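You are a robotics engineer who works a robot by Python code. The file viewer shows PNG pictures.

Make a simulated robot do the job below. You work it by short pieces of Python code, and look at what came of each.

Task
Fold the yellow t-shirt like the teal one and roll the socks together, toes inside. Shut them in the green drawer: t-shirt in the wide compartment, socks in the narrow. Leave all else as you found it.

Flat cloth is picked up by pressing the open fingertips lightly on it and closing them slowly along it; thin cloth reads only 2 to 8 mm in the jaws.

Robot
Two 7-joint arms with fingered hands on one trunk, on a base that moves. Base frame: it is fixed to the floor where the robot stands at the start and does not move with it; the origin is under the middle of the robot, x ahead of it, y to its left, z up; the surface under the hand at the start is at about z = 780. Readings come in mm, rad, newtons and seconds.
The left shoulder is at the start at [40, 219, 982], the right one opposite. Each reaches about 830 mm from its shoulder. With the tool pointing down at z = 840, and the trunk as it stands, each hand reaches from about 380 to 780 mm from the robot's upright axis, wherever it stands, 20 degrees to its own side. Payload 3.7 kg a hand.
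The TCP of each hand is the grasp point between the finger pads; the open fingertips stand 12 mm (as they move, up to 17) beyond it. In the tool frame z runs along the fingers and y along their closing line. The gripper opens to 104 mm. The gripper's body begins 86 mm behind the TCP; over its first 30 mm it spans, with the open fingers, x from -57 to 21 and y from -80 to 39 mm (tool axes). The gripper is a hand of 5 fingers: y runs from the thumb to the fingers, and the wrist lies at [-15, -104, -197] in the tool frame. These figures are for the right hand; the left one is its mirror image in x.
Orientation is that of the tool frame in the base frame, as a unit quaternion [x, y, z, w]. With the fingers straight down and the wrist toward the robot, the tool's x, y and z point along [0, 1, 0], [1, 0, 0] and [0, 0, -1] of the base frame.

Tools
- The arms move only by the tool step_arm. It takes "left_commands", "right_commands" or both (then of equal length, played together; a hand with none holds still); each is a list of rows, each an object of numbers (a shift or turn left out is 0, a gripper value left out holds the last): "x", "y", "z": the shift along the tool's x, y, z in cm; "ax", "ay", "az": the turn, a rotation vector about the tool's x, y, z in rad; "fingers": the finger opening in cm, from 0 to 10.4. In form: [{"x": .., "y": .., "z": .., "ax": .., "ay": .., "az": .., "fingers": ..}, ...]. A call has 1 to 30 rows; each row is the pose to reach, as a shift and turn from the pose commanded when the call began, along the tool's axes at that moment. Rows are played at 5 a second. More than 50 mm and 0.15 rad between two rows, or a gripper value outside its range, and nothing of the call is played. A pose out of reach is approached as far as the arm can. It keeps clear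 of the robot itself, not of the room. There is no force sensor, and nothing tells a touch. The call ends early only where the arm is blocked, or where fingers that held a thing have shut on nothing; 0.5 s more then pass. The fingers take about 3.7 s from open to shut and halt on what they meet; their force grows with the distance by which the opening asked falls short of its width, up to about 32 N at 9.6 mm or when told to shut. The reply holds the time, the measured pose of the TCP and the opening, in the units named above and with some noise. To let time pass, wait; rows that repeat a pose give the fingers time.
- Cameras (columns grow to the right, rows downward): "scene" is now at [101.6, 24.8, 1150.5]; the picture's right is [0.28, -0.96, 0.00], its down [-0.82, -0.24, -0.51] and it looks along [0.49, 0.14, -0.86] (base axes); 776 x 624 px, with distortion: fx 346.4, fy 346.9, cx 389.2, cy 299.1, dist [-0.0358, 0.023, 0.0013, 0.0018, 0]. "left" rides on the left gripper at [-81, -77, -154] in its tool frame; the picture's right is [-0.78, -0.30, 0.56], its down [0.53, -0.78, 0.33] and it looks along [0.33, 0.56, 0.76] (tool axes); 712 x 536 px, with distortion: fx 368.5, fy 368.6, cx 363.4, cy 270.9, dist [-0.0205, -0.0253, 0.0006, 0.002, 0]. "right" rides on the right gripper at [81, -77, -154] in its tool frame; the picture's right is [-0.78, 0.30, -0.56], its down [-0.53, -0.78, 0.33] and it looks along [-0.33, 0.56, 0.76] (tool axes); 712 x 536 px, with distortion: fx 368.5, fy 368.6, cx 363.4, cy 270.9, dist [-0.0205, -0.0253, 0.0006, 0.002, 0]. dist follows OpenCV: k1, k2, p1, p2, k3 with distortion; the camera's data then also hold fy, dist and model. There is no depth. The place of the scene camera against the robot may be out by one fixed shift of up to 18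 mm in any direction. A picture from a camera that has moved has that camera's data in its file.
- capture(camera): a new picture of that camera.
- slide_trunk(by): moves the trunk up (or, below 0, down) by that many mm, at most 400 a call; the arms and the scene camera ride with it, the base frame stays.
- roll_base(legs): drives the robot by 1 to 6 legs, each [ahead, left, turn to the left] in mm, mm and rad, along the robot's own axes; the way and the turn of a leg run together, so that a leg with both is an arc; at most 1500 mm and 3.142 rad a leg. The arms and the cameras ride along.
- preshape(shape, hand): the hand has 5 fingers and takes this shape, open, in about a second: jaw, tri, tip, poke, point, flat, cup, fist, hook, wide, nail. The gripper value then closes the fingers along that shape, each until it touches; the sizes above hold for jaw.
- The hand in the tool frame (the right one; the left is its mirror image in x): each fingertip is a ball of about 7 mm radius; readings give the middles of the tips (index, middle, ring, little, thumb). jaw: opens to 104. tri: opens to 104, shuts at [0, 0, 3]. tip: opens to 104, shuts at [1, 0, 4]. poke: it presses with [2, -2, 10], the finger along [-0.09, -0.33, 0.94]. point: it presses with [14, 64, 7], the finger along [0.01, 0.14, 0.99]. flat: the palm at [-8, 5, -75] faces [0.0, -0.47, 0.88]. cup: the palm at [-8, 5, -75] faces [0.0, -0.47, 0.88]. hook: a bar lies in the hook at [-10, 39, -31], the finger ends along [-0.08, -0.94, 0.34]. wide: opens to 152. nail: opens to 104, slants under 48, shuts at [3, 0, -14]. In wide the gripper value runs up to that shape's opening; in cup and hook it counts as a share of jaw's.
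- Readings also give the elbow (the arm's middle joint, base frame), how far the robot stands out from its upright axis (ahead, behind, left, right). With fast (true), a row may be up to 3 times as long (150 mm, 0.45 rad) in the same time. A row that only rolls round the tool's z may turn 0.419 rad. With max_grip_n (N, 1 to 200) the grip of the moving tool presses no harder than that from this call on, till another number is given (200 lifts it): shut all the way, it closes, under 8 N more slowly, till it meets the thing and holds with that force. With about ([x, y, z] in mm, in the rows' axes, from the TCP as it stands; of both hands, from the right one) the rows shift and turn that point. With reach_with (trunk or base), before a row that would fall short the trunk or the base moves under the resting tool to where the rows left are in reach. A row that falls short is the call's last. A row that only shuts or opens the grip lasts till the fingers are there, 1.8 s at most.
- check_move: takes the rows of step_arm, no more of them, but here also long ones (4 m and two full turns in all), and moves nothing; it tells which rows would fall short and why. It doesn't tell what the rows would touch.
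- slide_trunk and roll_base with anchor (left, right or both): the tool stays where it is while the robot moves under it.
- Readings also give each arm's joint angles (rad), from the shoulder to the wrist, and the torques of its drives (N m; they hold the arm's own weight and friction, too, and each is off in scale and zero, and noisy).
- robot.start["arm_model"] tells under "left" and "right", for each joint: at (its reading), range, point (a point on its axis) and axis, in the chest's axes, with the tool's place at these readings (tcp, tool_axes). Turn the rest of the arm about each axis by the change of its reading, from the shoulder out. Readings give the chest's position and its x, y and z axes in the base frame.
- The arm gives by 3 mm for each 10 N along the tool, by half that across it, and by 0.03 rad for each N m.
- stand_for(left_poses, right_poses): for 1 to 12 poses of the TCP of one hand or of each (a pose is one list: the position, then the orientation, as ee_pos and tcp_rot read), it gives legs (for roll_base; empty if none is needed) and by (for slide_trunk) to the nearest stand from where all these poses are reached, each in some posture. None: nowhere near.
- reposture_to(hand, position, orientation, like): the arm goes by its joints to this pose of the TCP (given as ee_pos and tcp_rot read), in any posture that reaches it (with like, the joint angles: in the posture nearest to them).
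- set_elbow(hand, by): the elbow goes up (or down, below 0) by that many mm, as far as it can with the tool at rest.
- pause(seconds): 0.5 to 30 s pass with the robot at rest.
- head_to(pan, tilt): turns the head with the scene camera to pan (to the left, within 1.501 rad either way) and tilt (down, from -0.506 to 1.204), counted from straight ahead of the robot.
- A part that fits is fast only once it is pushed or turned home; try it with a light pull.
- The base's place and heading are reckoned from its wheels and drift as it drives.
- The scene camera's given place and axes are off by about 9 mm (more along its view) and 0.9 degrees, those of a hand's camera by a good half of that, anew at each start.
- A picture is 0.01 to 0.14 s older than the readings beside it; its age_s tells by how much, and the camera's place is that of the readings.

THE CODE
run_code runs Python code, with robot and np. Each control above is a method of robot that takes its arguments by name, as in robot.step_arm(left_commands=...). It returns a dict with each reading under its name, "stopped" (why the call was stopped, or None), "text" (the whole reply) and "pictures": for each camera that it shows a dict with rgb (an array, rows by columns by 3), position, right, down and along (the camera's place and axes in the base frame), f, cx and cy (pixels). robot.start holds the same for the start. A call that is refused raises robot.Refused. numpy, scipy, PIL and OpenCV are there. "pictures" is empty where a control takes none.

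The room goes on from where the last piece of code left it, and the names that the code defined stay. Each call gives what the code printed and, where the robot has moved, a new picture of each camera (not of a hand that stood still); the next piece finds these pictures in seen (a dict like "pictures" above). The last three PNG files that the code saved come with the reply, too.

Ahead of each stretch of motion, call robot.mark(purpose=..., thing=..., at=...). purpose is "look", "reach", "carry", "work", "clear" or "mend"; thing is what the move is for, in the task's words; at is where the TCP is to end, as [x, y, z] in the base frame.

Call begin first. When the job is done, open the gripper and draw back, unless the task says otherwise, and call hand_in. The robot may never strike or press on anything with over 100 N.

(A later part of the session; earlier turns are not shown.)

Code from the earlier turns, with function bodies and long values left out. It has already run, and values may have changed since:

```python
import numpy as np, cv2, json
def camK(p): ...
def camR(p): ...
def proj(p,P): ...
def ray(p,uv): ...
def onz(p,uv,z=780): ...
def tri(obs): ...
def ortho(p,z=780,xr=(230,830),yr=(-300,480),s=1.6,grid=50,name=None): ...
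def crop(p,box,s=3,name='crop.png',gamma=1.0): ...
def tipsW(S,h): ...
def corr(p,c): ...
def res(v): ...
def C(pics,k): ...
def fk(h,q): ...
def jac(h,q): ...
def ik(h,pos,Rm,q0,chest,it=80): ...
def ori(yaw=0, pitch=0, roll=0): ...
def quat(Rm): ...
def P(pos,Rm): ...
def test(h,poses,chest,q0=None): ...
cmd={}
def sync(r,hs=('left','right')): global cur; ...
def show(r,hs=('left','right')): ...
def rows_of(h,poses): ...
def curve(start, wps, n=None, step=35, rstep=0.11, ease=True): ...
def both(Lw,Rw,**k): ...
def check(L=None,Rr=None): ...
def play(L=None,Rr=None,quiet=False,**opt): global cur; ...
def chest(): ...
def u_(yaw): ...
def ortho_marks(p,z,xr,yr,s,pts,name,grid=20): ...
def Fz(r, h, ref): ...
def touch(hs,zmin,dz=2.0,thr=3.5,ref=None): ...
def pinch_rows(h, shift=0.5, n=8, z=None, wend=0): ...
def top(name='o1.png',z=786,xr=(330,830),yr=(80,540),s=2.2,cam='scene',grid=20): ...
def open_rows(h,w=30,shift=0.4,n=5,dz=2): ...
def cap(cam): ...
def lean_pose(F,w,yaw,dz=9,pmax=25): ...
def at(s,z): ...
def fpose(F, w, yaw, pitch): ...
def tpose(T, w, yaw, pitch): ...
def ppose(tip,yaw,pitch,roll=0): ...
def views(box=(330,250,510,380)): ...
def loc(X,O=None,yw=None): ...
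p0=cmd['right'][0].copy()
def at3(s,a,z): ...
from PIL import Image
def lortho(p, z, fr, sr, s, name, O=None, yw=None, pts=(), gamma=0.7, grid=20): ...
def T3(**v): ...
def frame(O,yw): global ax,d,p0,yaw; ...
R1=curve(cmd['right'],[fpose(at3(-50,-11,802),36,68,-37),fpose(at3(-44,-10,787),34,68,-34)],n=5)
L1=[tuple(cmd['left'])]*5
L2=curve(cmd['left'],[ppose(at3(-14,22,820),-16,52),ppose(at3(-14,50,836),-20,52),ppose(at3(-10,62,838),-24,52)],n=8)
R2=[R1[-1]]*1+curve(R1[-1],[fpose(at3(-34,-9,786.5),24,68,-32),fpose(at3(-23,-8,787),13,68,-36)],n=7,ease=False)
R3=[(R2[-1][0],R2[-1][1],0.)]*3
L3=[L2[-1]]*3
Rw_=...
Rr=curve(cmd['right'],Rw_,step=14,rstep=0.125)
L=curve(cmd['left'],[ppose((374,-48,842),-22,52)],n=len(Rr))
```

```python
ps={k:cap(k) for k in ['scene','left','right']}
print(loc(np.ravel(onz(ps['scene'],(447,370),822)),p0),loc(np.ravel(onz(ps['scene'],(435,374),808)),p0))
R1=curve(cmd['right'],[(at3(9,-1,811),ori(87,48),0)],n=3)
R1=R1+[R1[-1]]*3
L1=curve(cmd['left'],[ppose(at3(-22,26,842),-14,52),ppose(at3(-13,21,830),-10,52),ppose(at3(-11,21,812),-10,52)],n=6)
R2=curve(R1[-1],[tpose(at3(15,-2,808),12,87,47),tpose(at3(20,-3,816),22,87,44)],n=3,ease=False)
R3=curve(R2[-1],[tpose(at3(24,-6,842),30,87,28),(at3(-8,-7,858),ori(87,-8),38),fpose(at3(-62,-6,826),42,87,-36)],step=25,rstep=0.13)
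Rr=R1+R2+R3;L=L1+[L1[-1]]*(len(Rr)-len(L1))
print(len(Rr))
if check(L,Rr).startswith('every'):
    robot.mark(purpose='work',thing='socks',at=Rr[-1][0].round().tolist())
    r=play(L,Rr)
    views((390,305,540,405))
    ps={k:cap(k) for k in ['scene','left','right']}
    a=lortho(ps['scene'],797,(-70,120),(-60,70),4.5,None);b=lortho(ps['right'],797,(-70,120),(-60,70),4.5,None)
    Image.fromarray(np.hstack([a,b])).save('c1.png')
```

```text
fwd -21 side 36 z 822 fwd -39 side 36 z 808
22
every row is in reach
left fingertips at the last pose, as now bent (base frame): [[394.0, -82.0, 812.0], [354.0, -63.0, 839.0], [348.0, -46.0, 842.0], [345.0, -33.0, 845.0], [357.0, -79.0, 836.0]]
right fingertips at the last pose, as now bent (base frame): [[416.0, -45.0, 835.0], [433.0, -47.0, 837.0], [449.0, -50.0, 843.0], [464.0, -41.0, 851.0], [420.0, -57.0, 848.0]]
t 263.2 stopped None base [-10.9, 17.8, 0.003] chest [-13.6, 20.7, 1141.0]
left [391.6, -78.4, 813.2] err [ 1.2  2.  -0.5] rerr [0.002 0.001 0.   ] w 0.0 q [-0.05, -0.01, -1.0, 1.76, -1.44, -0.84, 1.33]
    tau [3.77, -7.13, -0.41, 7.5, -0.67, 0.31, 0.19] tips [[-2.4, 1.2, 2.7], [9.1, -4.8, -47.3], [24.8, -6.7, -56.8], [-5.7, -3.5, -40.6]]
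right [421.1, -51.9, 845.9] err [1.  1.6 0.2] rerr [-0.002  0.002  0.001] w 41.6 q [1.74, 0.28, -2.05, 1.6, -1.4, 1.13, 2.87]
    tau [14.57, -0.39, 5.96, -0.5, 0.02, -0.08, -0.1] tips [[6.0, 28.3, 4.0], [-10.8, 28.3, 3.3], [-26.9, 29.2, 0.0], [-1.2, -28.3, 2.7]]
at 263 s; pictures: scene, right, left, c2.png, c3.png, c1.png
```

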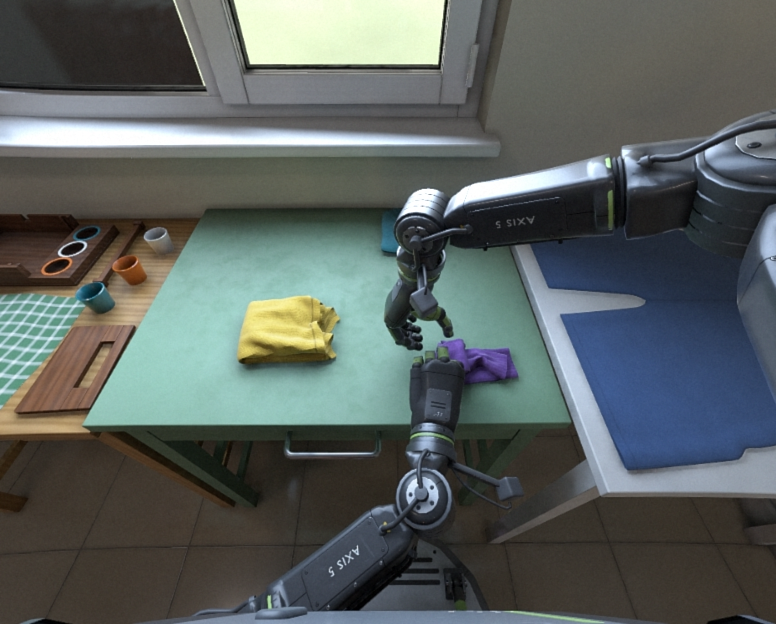

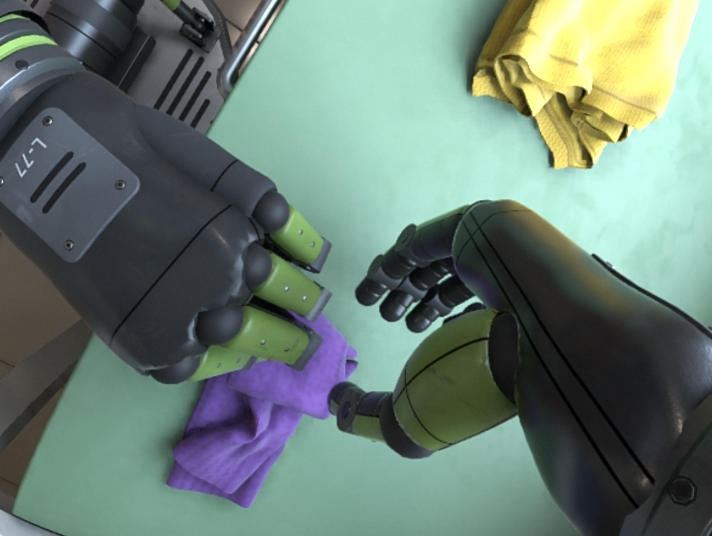

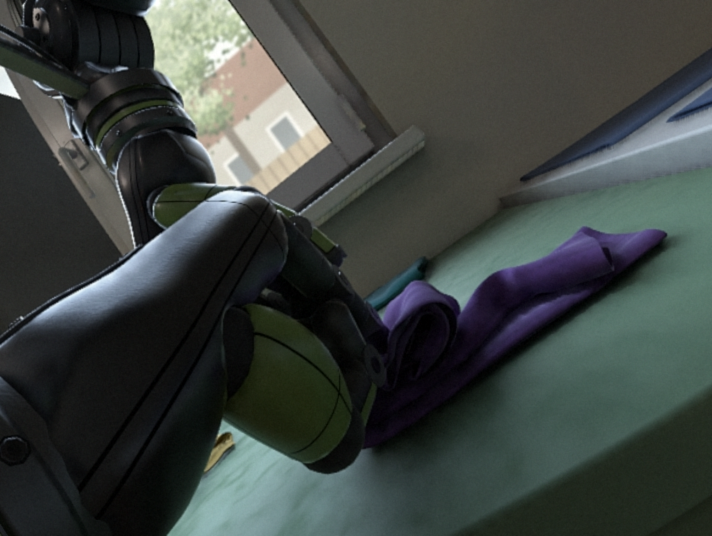

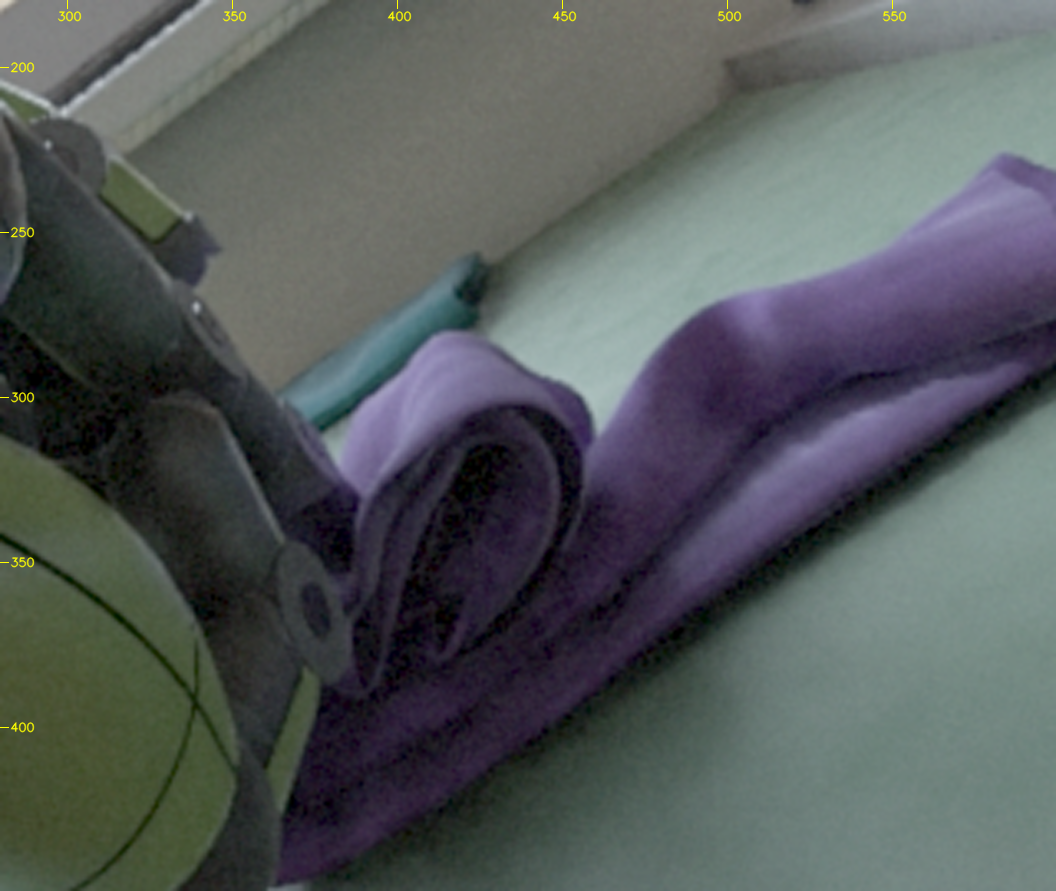

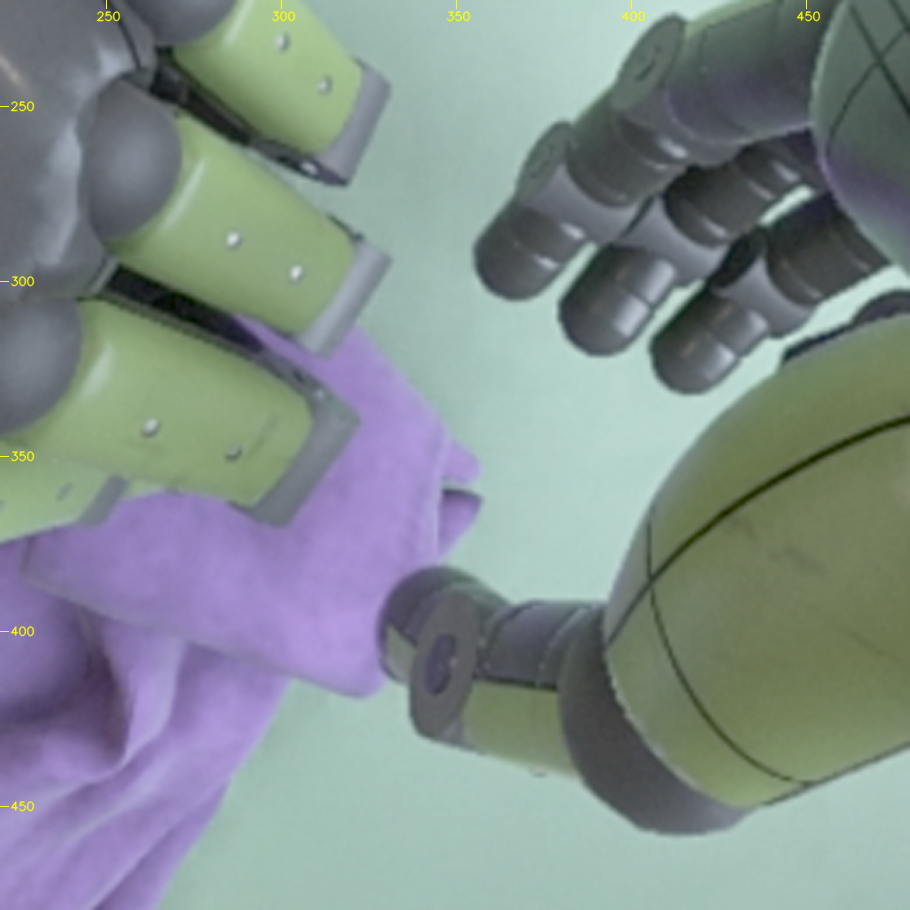

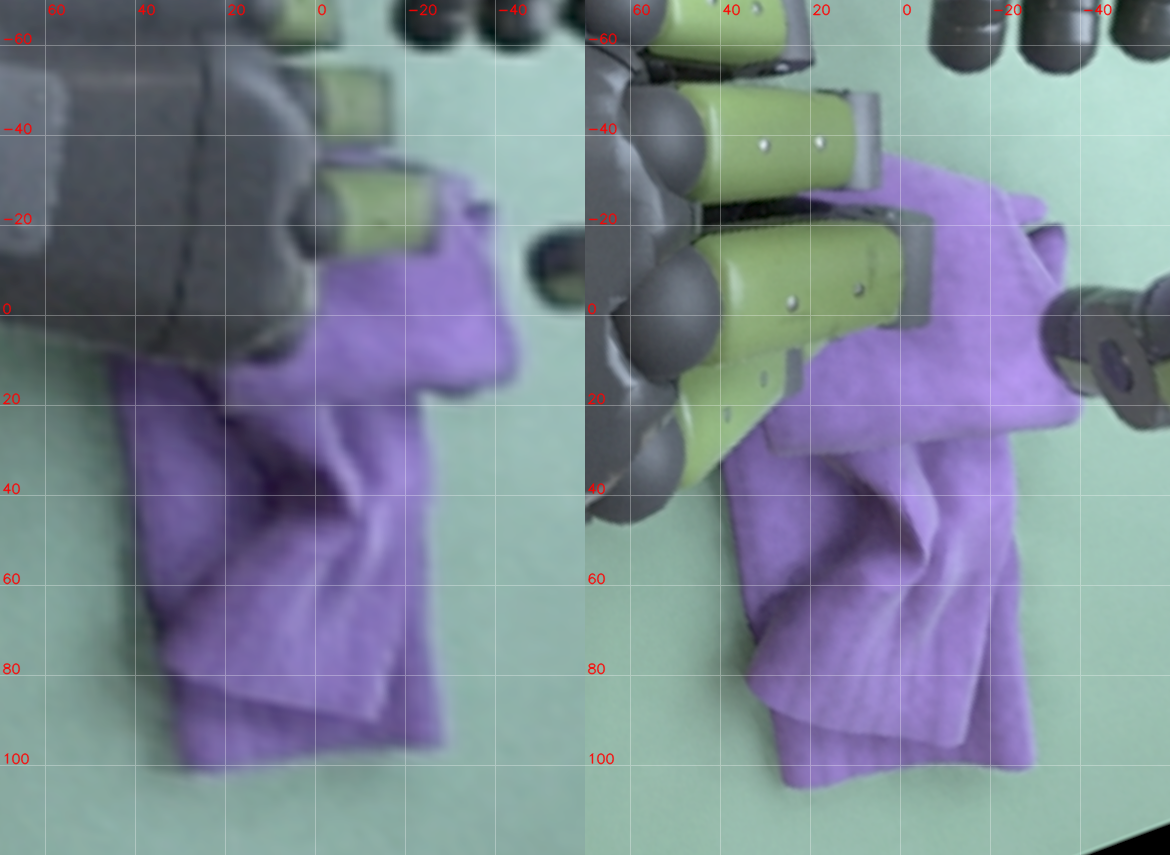

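```python
R1=curve(cmd['right'],[fpose(at3(-55,-5,804),41,84,-36),fpose(at3(-48,-4,787),39,82,-34)],n=5)
L1=[tuple(cmd['left'])]*5
L2=curve(cmd['left'],[ppose(at3(-13,28,828),-10,52),ppose(at3(-22,55,844),-16,52),ppose(at3(-30,66,846),-22,52)],n=8)
R2=[R1[-1]]*1+curve(R1[-1],[fpose(at3(-37,-1,786.5),28,82,-32),fpose(at3(-25,1,787),16,82,-36)],n=7,ease=False)
R3=[(R2[-1][0],R2[-1][1],0.)]*3;L3=[L2[-1]]*3
L,Rr=L1+L2+L3,R1+R2+R3
if check(L,Rr).startswith('every'):
    robot.mark(purpose='reach',thing='socks',at=Rr[-1][0].round().tolist())
    r=play(L,Rr,max_grip_n=13)
    print([loc(T,p0) for T in tipsW(r,'right')],loc(tipsW(r,'left')[0],p0))
    views((390,305,540,405))
```

```text
every row is in reach
left fingertips at the last pose, as now bent (base frame): [[350.0, -61.0, 846.0], [314.0, -35.0, 873.0], [312.0, -17.0, 876.0], [312.0, -4.0, 879.0], [314.0, -51.0, 870.0]]
right fingertips at the last pose, as now bent (base frame): [[410.0, -58.0, 779.0], [427.0, -60.0, 779.0], [443.0, -59.0, 782.0], [460.0, -53.0, 791.0], [410.0, -104.0, 814.0]]
t 266.9 stopped None base [-10.9, 17.8, 0.003] chest [-13.8, 21.0, 1141.0]
left [347.8, -57.2, 847.1] err [ 1.1  2.3 -0.6] rerr [0.001 0.003 0.003] w 0.0 q [-0.11, 0.19, -1.02, 2.07, -1.19, -0.7, 1.11]
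    tau [3.24, -4.82, 0.52, 7.48, -0.59, 0.52, 0.18] tips [[-2.4, 1.2, 2.7], [9.1, -4.8, -47.3], [24.8, -6.7, -56.8], [-5.7, -3.5, -40.6]]
right [413.0, -77.3, 799.0] err [ 1.5  2.4 -0.1] rerr [-0.001  0.001  0.   ] w 12.4 q [1.67, 0.34, -2.11, 1.62, -1.49, 1.05, 2.96]
    tau [13.65, -0.67, 5.4, -0.39, 0.01, 0.04, -0.02] tips [[6.1, 13.1, 2.9], [-11.1, 12.7, 3.0], [-27.6, 8.4, 1.5], [1.2, -7.3, 0.2]]
['fwd -27 side 6 z 789', 'fwd -25 side -11 z 789', 'fwd -21 side -27 z 793', 'fwd -29 side -44 z 804', 'fwd -12 side 2 z 803'] fwd -32 side 65 z 846
at 268 s; pictures: scene, right, left, c1.png, c2.png, c3.png
```

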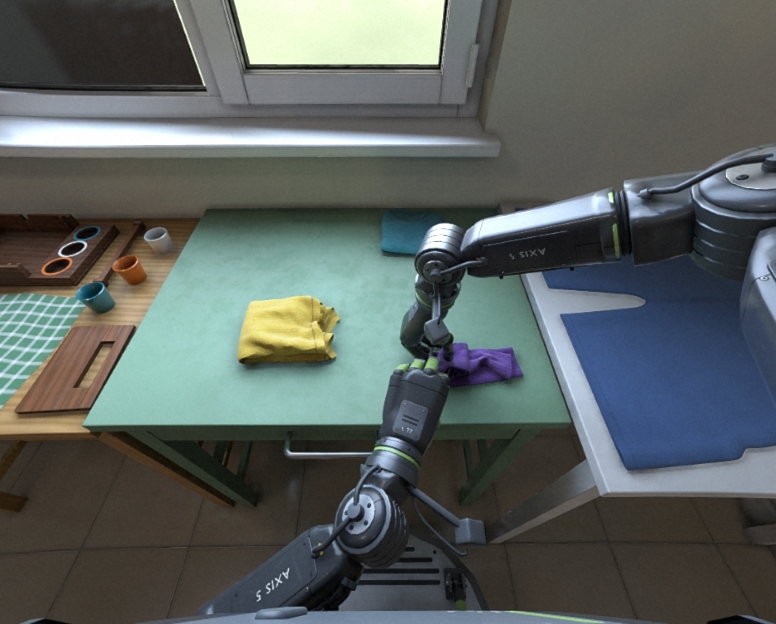

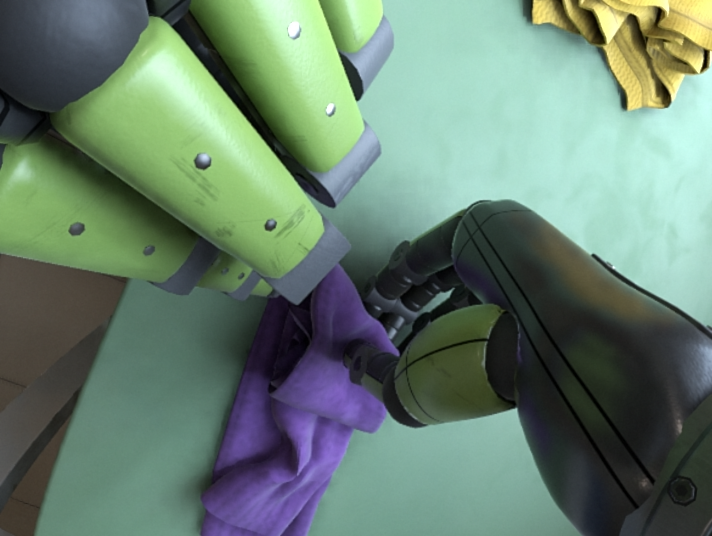

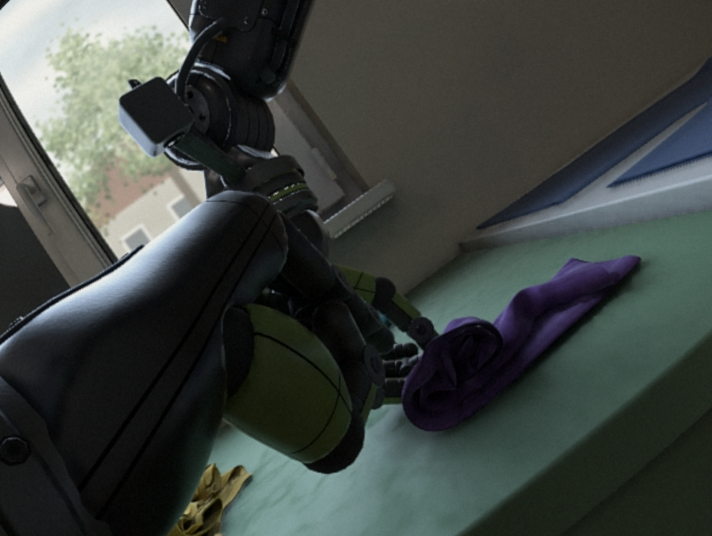

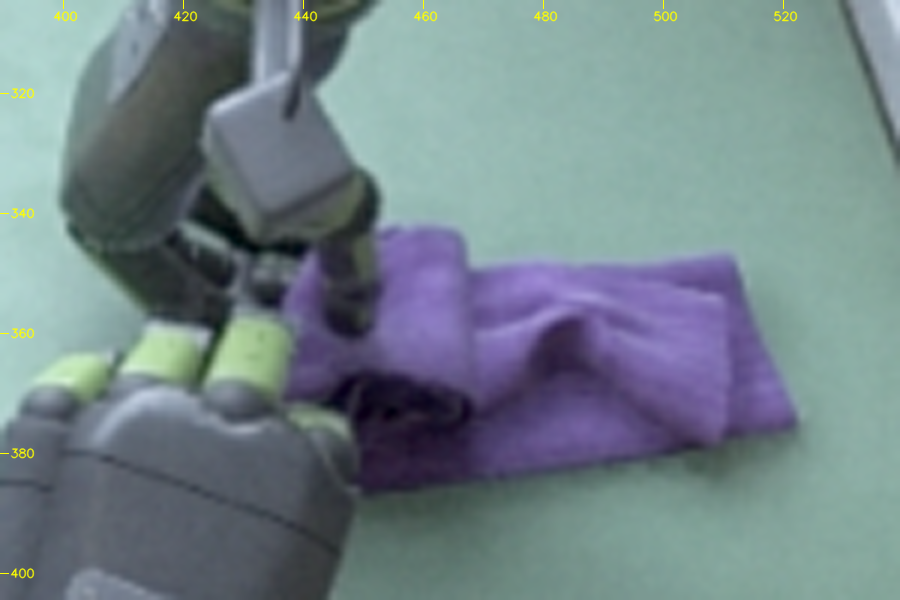

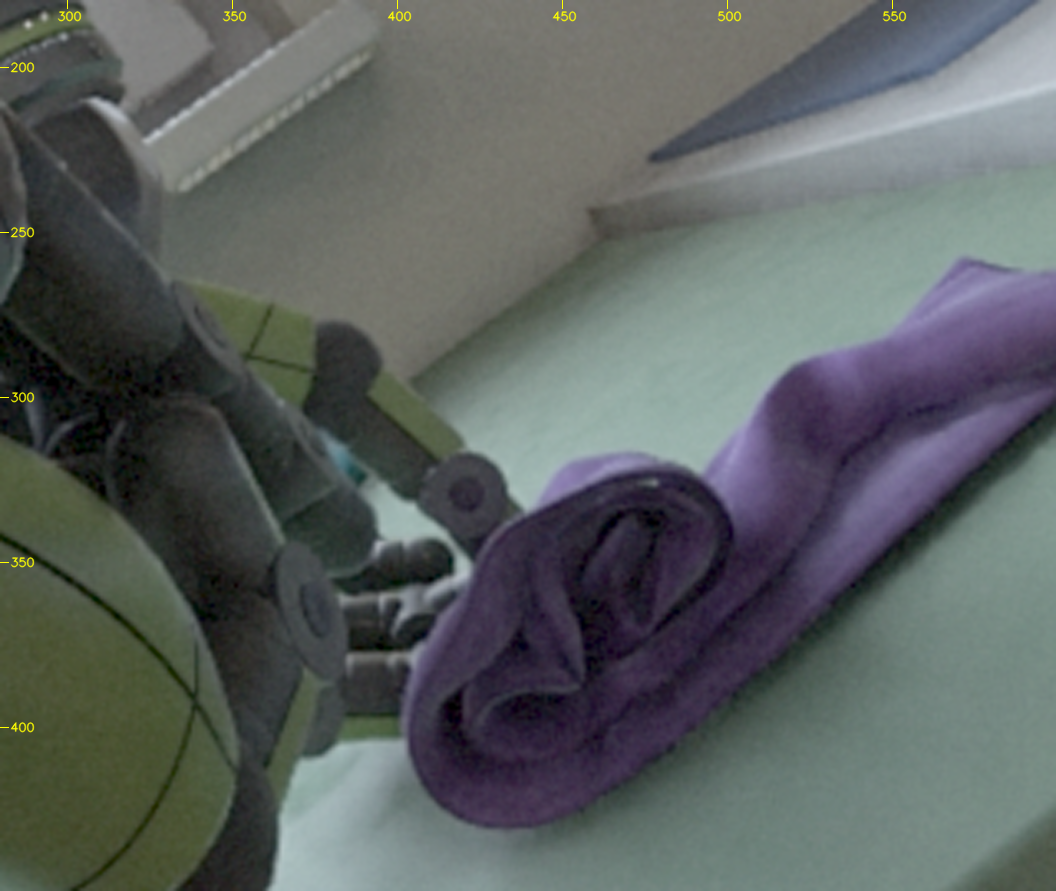

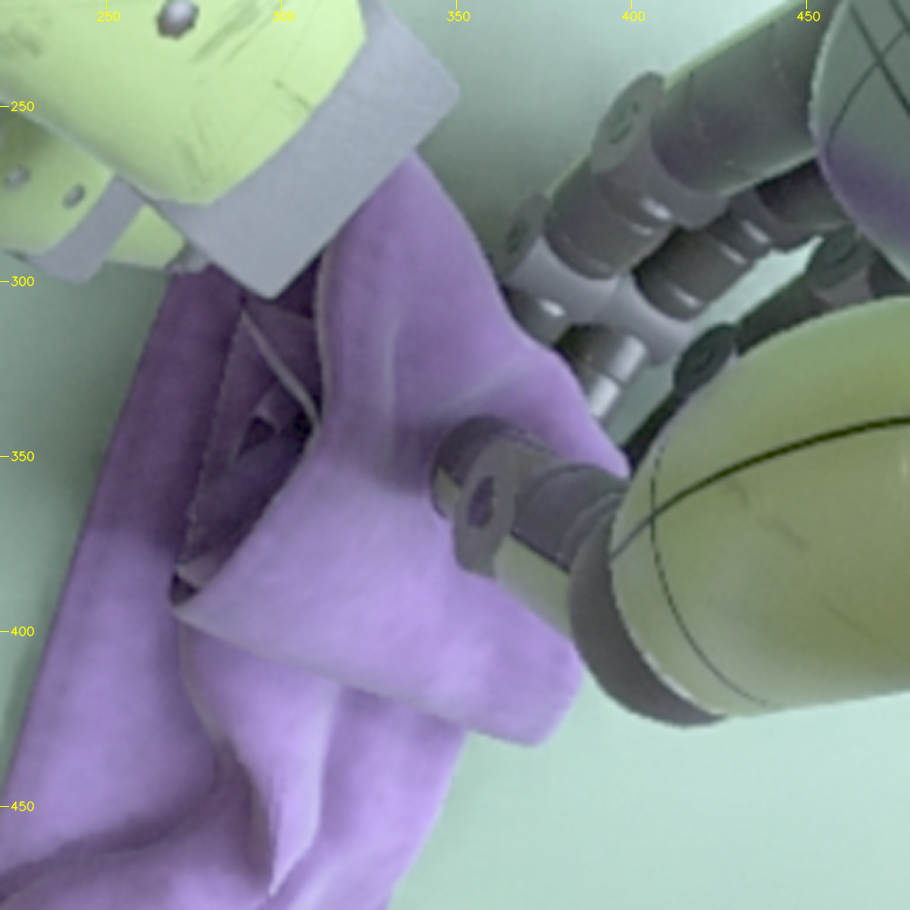

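```python
Rw_=[((411,-64,804),ori(83,-31),0),((410,-56,812),ori(84,-22),0),((409,-78,829),ori(86,2),0),((408,-110,831),ori(89,25),0),((408,-138,817),ori(92,45),0)]
Rr=curve(cmd['right'],Rw_,step=16,rstep=0.125)
print(len(Rr))
if check(None,Rr).startswith('every'):
    robot.mark(purpose='work',thing='socks',at=Rr[-1][0].round().tolist())
    r=play(None,Rr)
    frame((409,-138),90)
    print([loc(T,p0) for T in tipsW(r,'right')],r['right_elbow'])
    crop(cap('scene'),(410,305,560,405),6,'c1.png',0.7);crop(cap('left'),(400,220,660,450),4,'c2.png',0.5);crop(cap('right'),(220,220,480,480),3.5,'c3.png',0.55)
```

```text
15
every row is in reach
right fingertips at the last pose, as now bent (base frame): [[404.0, -126.0, 823.0], [420.0, -125.0, 823.0], [436.0, -130.0, 821.0], [453.0, -137.0, 832.0], [409.0, -141.0, 811.0]]
t 271.7 stopped None base [-10.9, 17.8, 0.003] chest [-14.3, 19.2, 1140.1]
right [409.3, -137.5, 817.0] err [1.3 0.5 0. ] rerr [ 0.008 -0.004  0.   ] w 6.8 q [0.84, 0.94, -1.32, 1.34, -0.31, 1.16, 1.16]
    tau [10.64, 3.73, 5.62, 2.31, 0.85, 0.54, 0.01] tips [[6.6, 12.6, 3.9], [-11.8, 10.8, 3.3], [-27.0, 6.3, 1.2], [1.5, -4.9, 0.8]]
['fwd -12 side 7 z 823', 'fwd -11 side -12 z 822', 'fwd -7 side -27 z 821', 'fwd 1 side -44 z 831', 'fwd 2 side 1 z 813'] [183.0, -440.9, 1008.9]
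at 272 s; pictures: scene, right, c1.png, c2.png, c3.png
```

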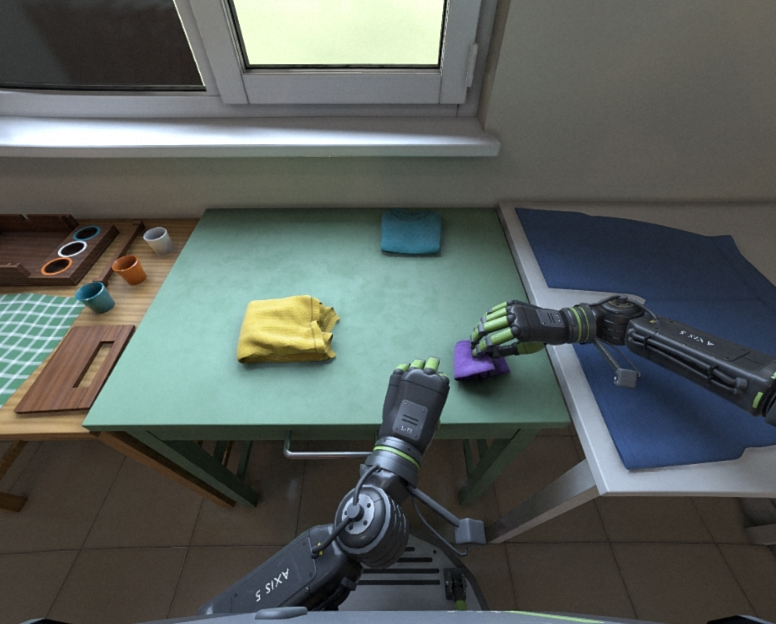

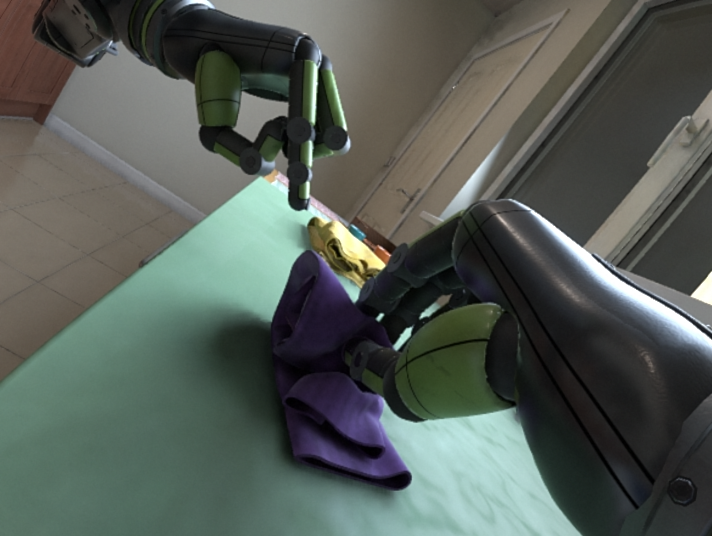

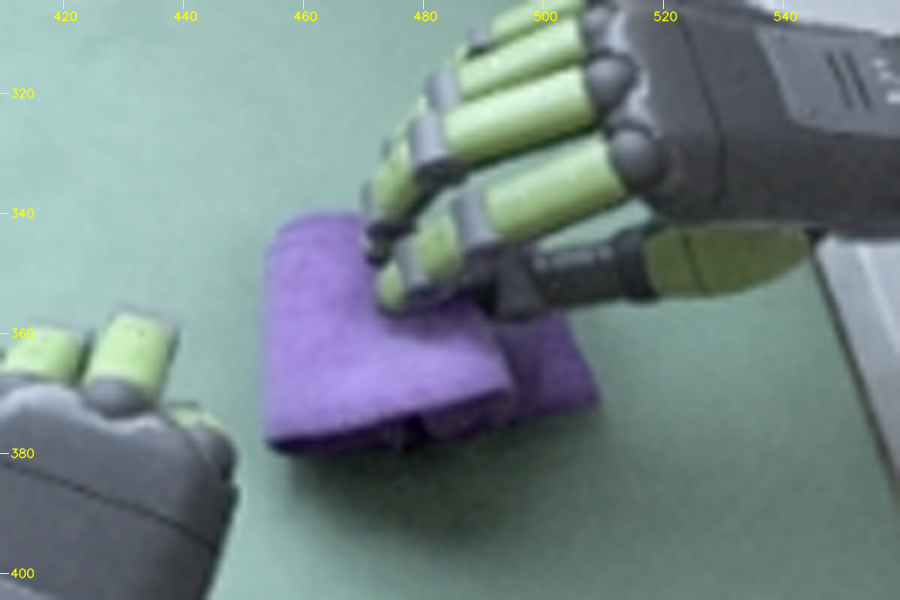

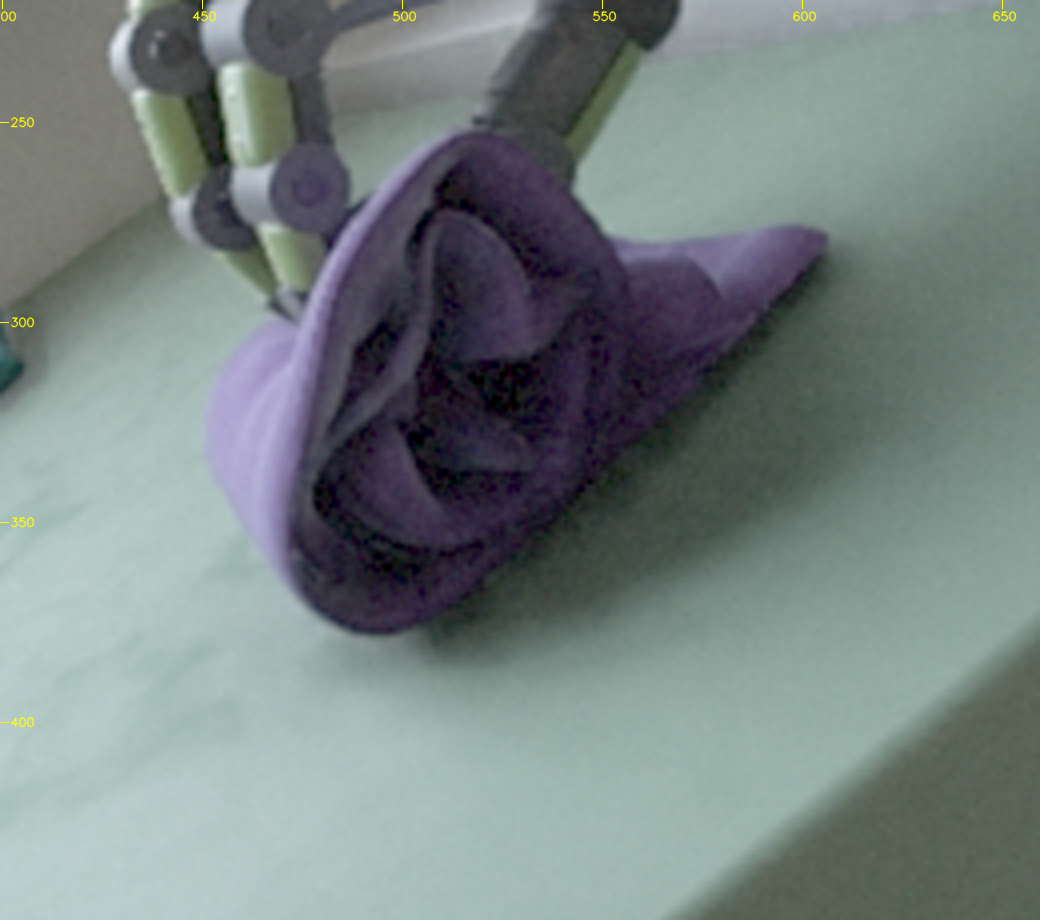

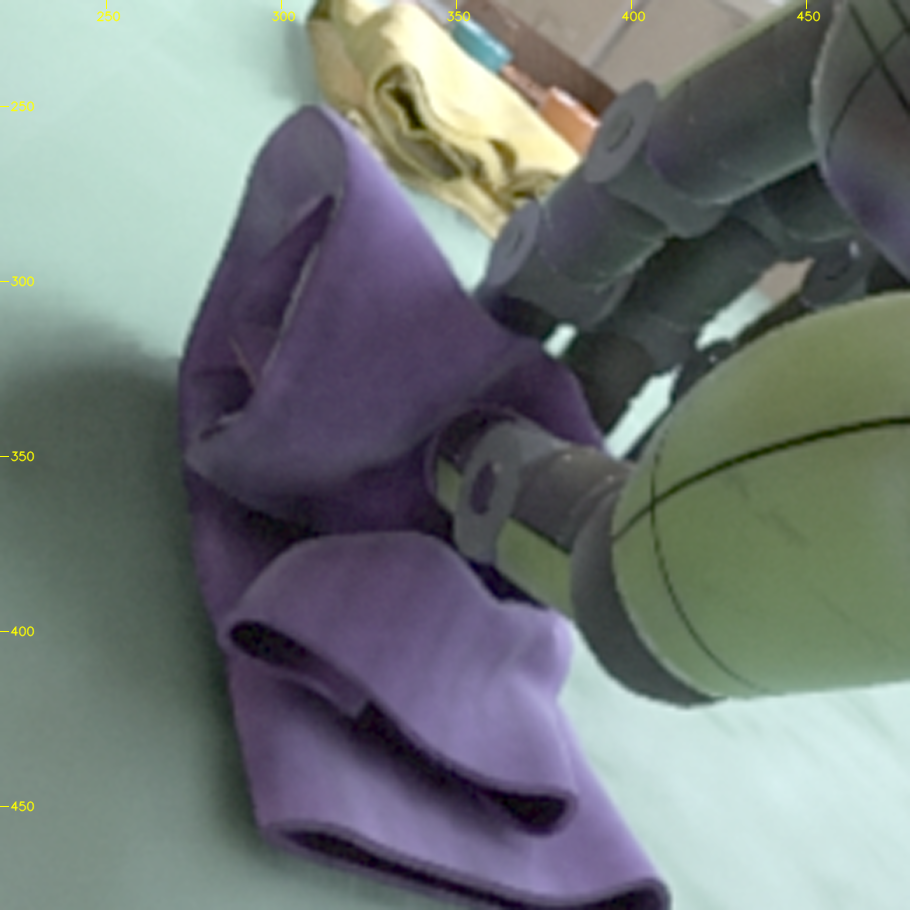

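```python
R1=curve(cmd['right'],[(at3(14,2,817),ori(92,45),0),(at3(27,2,810),ori(93,44),0)],n=5)
if check(None,R1).startswith('every'):
    robot.mark(purpose='work',thing='socks',at=R1[-1][0].round().tolist())
    r=play(None,R1)
    print([loc(T,p0) for T in tipsW(r,'right')],r['right_elbow'])
    crop(cap('scene'),(410,305,560,405),6,'c1.png',0.7);crop(cap('left'),(400,200,660,430),4,'c2.png',0.5);crop(cap('right'),(220,220,480,480),3.5,'c3.png',0.55)
```

```text
every row is in reach
right fingertips at the last pose, as now bent (base frame): [[402.0, -153.0, 815.0], [420.0, -153.0, 815.0], [435.0, -157.0, 813.0], [452.0, -164.0, 824.0], [408.0, -167.0, 806.0]]
t 273.8 stopped None base [-10.9, 17.8, 0.003] chest [-14.4, 19.4, 1140.2]
right [408.6, -164.1, 809.8] err [ 1.6  0.9 -0.2] rerr [ 0.004 -0.003  0.004] w 6.4 q [0.85, 0.94, -1.32, 1.26, -0.32, 1.25, 1.15]
    tau [10.16, 3.94, 5.37, 1.75, 0.85, 0.68, -0.08] tips [[6.6, 12.6, 3.9], [-11.7, 10.6, 4.2], [-27.0, 6.3, 1.2], [1.5, -4.9, 0.8]]
['fwd 15 side 8 z 816', 'fwd 15 side -11 z 814', 'fwd 19 side -26 z 813', 'fwd 26 side -43 z 824', 'fwd 29 side 2 z 806'] [182.0, -442.8, 1011.9]
at 275 s; pictures: scene, right, c1.png, c2.png, c3.png
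```

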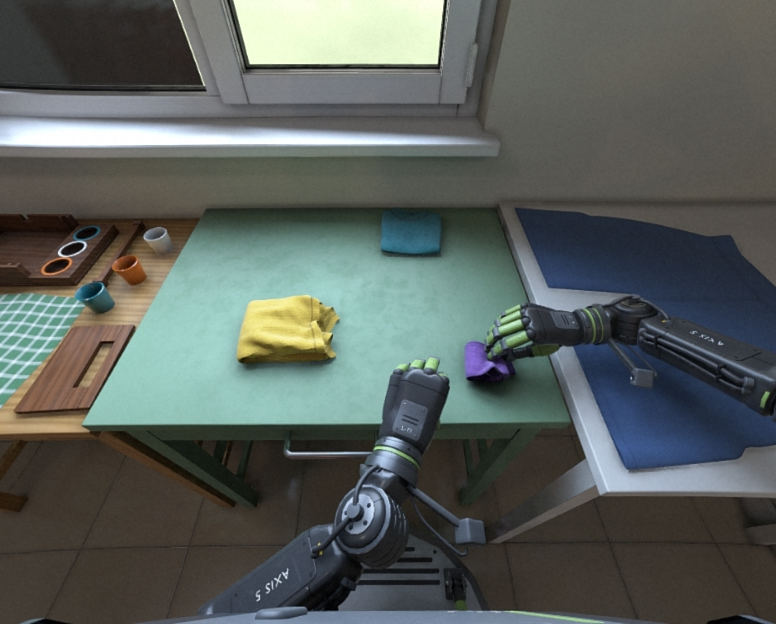

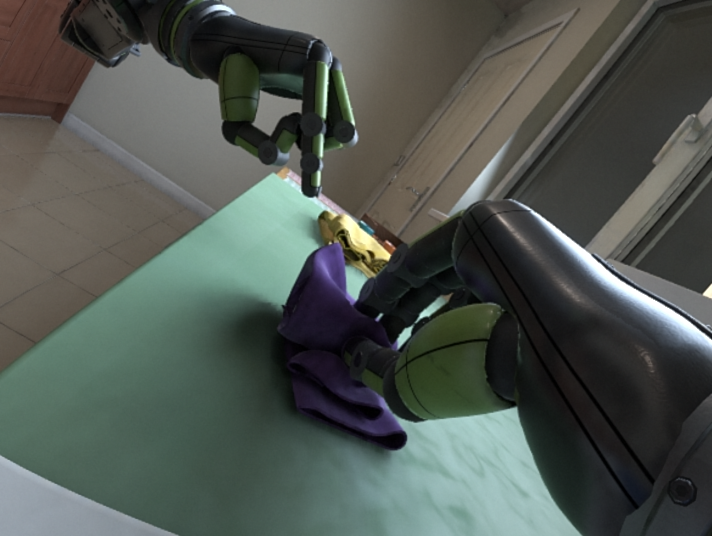

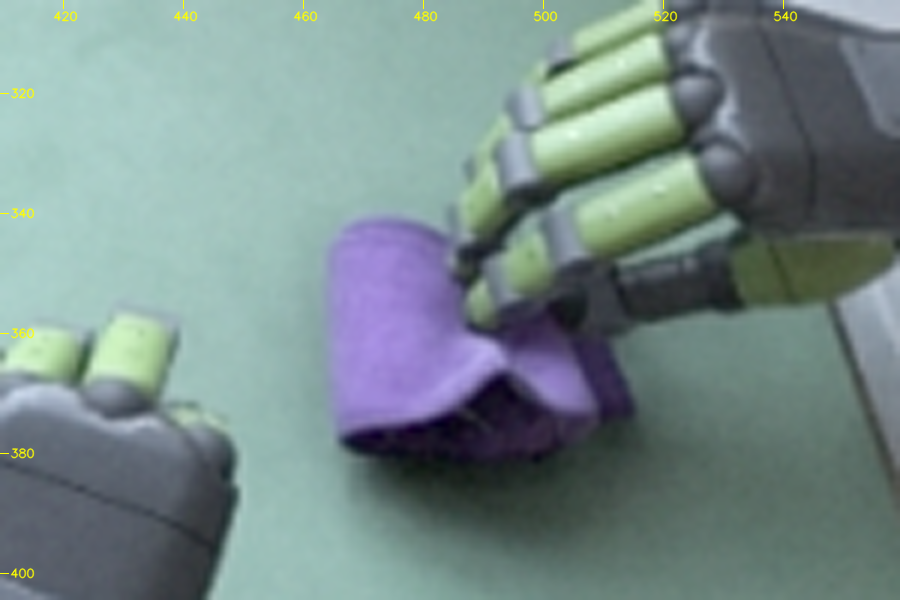

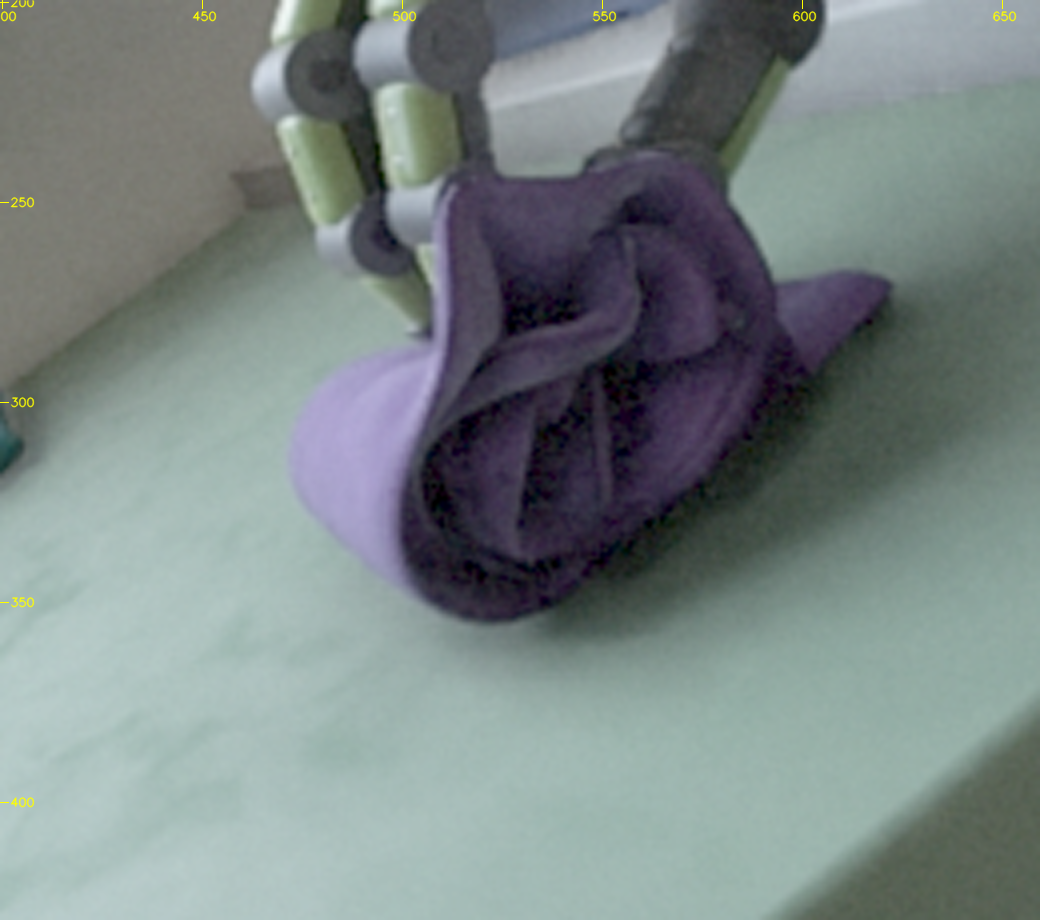

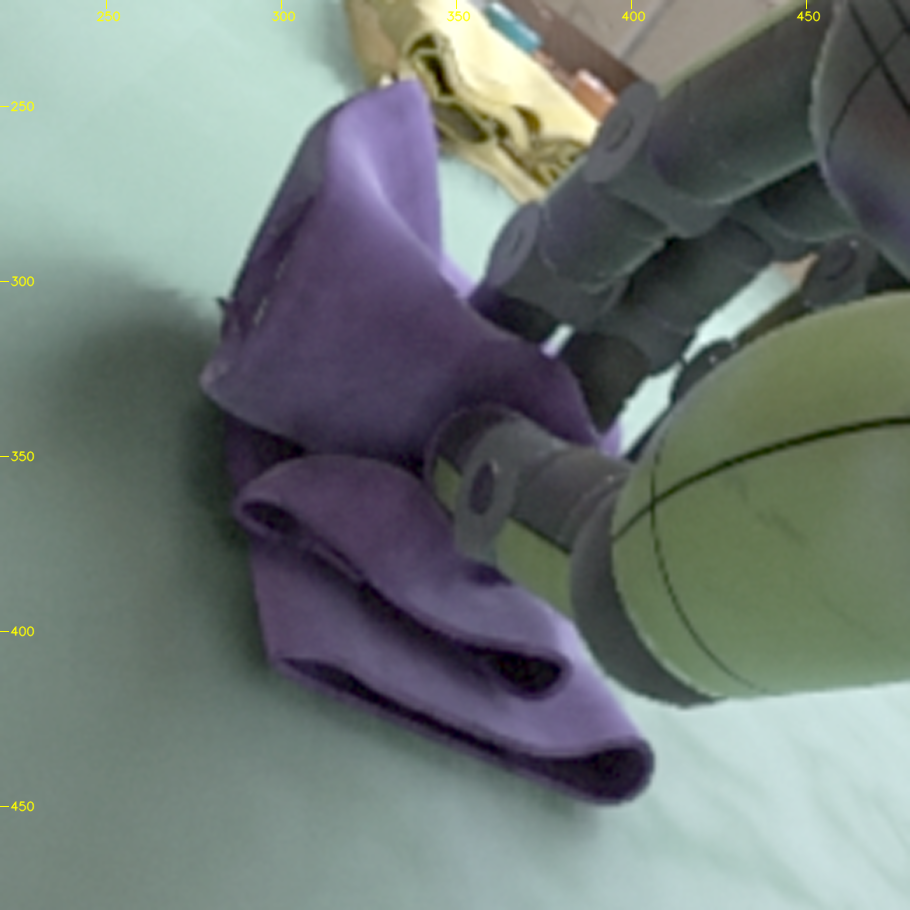

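```python
R1=curve(cmd['right'],[tpose(at3(32,2,807),12,93,43),tpose(at3(38,2,814),24,93,40)],n=4,ease=False)
R2=curve(R1[-1],[tpose(at3(40,0,842),34,90,32),((412,-190,905),ori(75,10),60)],step=25,rstep=0.12)
Rr=R1+R2
L=[tuple(cmd['left'])]*3+curve(cmd['left'],[((365,30,862),ori(-10,52),0),((385,105,868),ori(0,52),0)],n=len(Rr)-3)
print(len(Rr))
if check(L,Rr).startswith('every'):
    robot.mark(purpose='clear',thing='socks',at=Rr[-1][0].round().tolist())
    r=play(L,Rr)
    crop(cap('scene'),(410,305,560,405),6,'c1.png',0.7);crop(cap('right'),(180,200,480,480),3.3,'c3.png',0.55)
    print(r['stands out'],r['trunk travel left (down, up)'])
```

```text
11
every row is in reach
left fingertips at the last pose, as now bent (base frame): [[389.0, 104.0, 867.0], [346.0, 115.0, 894.0], [337.0, 131.0, 897.0], [332.0, 143.0, 900.0], [352.0, 100.0, 891.0]]
right fingertips at the last pose, as now bent (base frame): [[411.0, -175.0, 903.0], [427.0, -181.0, 903.0], [441.0, -190.0, 905.0], [457.0, -194.0, 918.0], [412.0, -193.0, 903.0]]
t 278.9 stopped None base [-10.9, 17.8, 0.003] chest [-14.4, 20.0, 1140.6]
left [386.1, 106.0, 868.1] err [1.1 1.  0.1] rerr [ 0.003  0.001 -0.003] w 0.0 q [-0.21, 0.35, -0.77, 2.26, -1.19, -0.89, 1.17]
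    tau [2.72, -0.67, 0.8, 6.81, -0.77, 0.34, 0.1] tips [[-2.4, 1.2, 2.7], [9.1, -4.8, -47.3], [24.8, -6.7, -56.8], [-5.7, -3.5, -40.6]]
right [413.8, -188.9, 904.8] err [ 1.8  1.1 -0.2] rerr [-0.001  0.001  0.004] w 59.2 q [1.39, 1.22, -1.54, 1.88, -1.05, 0.85, 2.23]
    tau [8.73, 1.2, 7.25, 0.97, 0.59, -0.59, -0.04] tips [[5.9, 37.0, 3.7], [-10.8, 36.7, 4.5], [-26.9, 38.6, -0.7], [-0.4, -37.9, 3.4]]
[490.0, 360.0, 390.0, 580.0] [-378.0, 93.0]
at 279 s; pictures: scene, right, left, c1.png, c3.png
```

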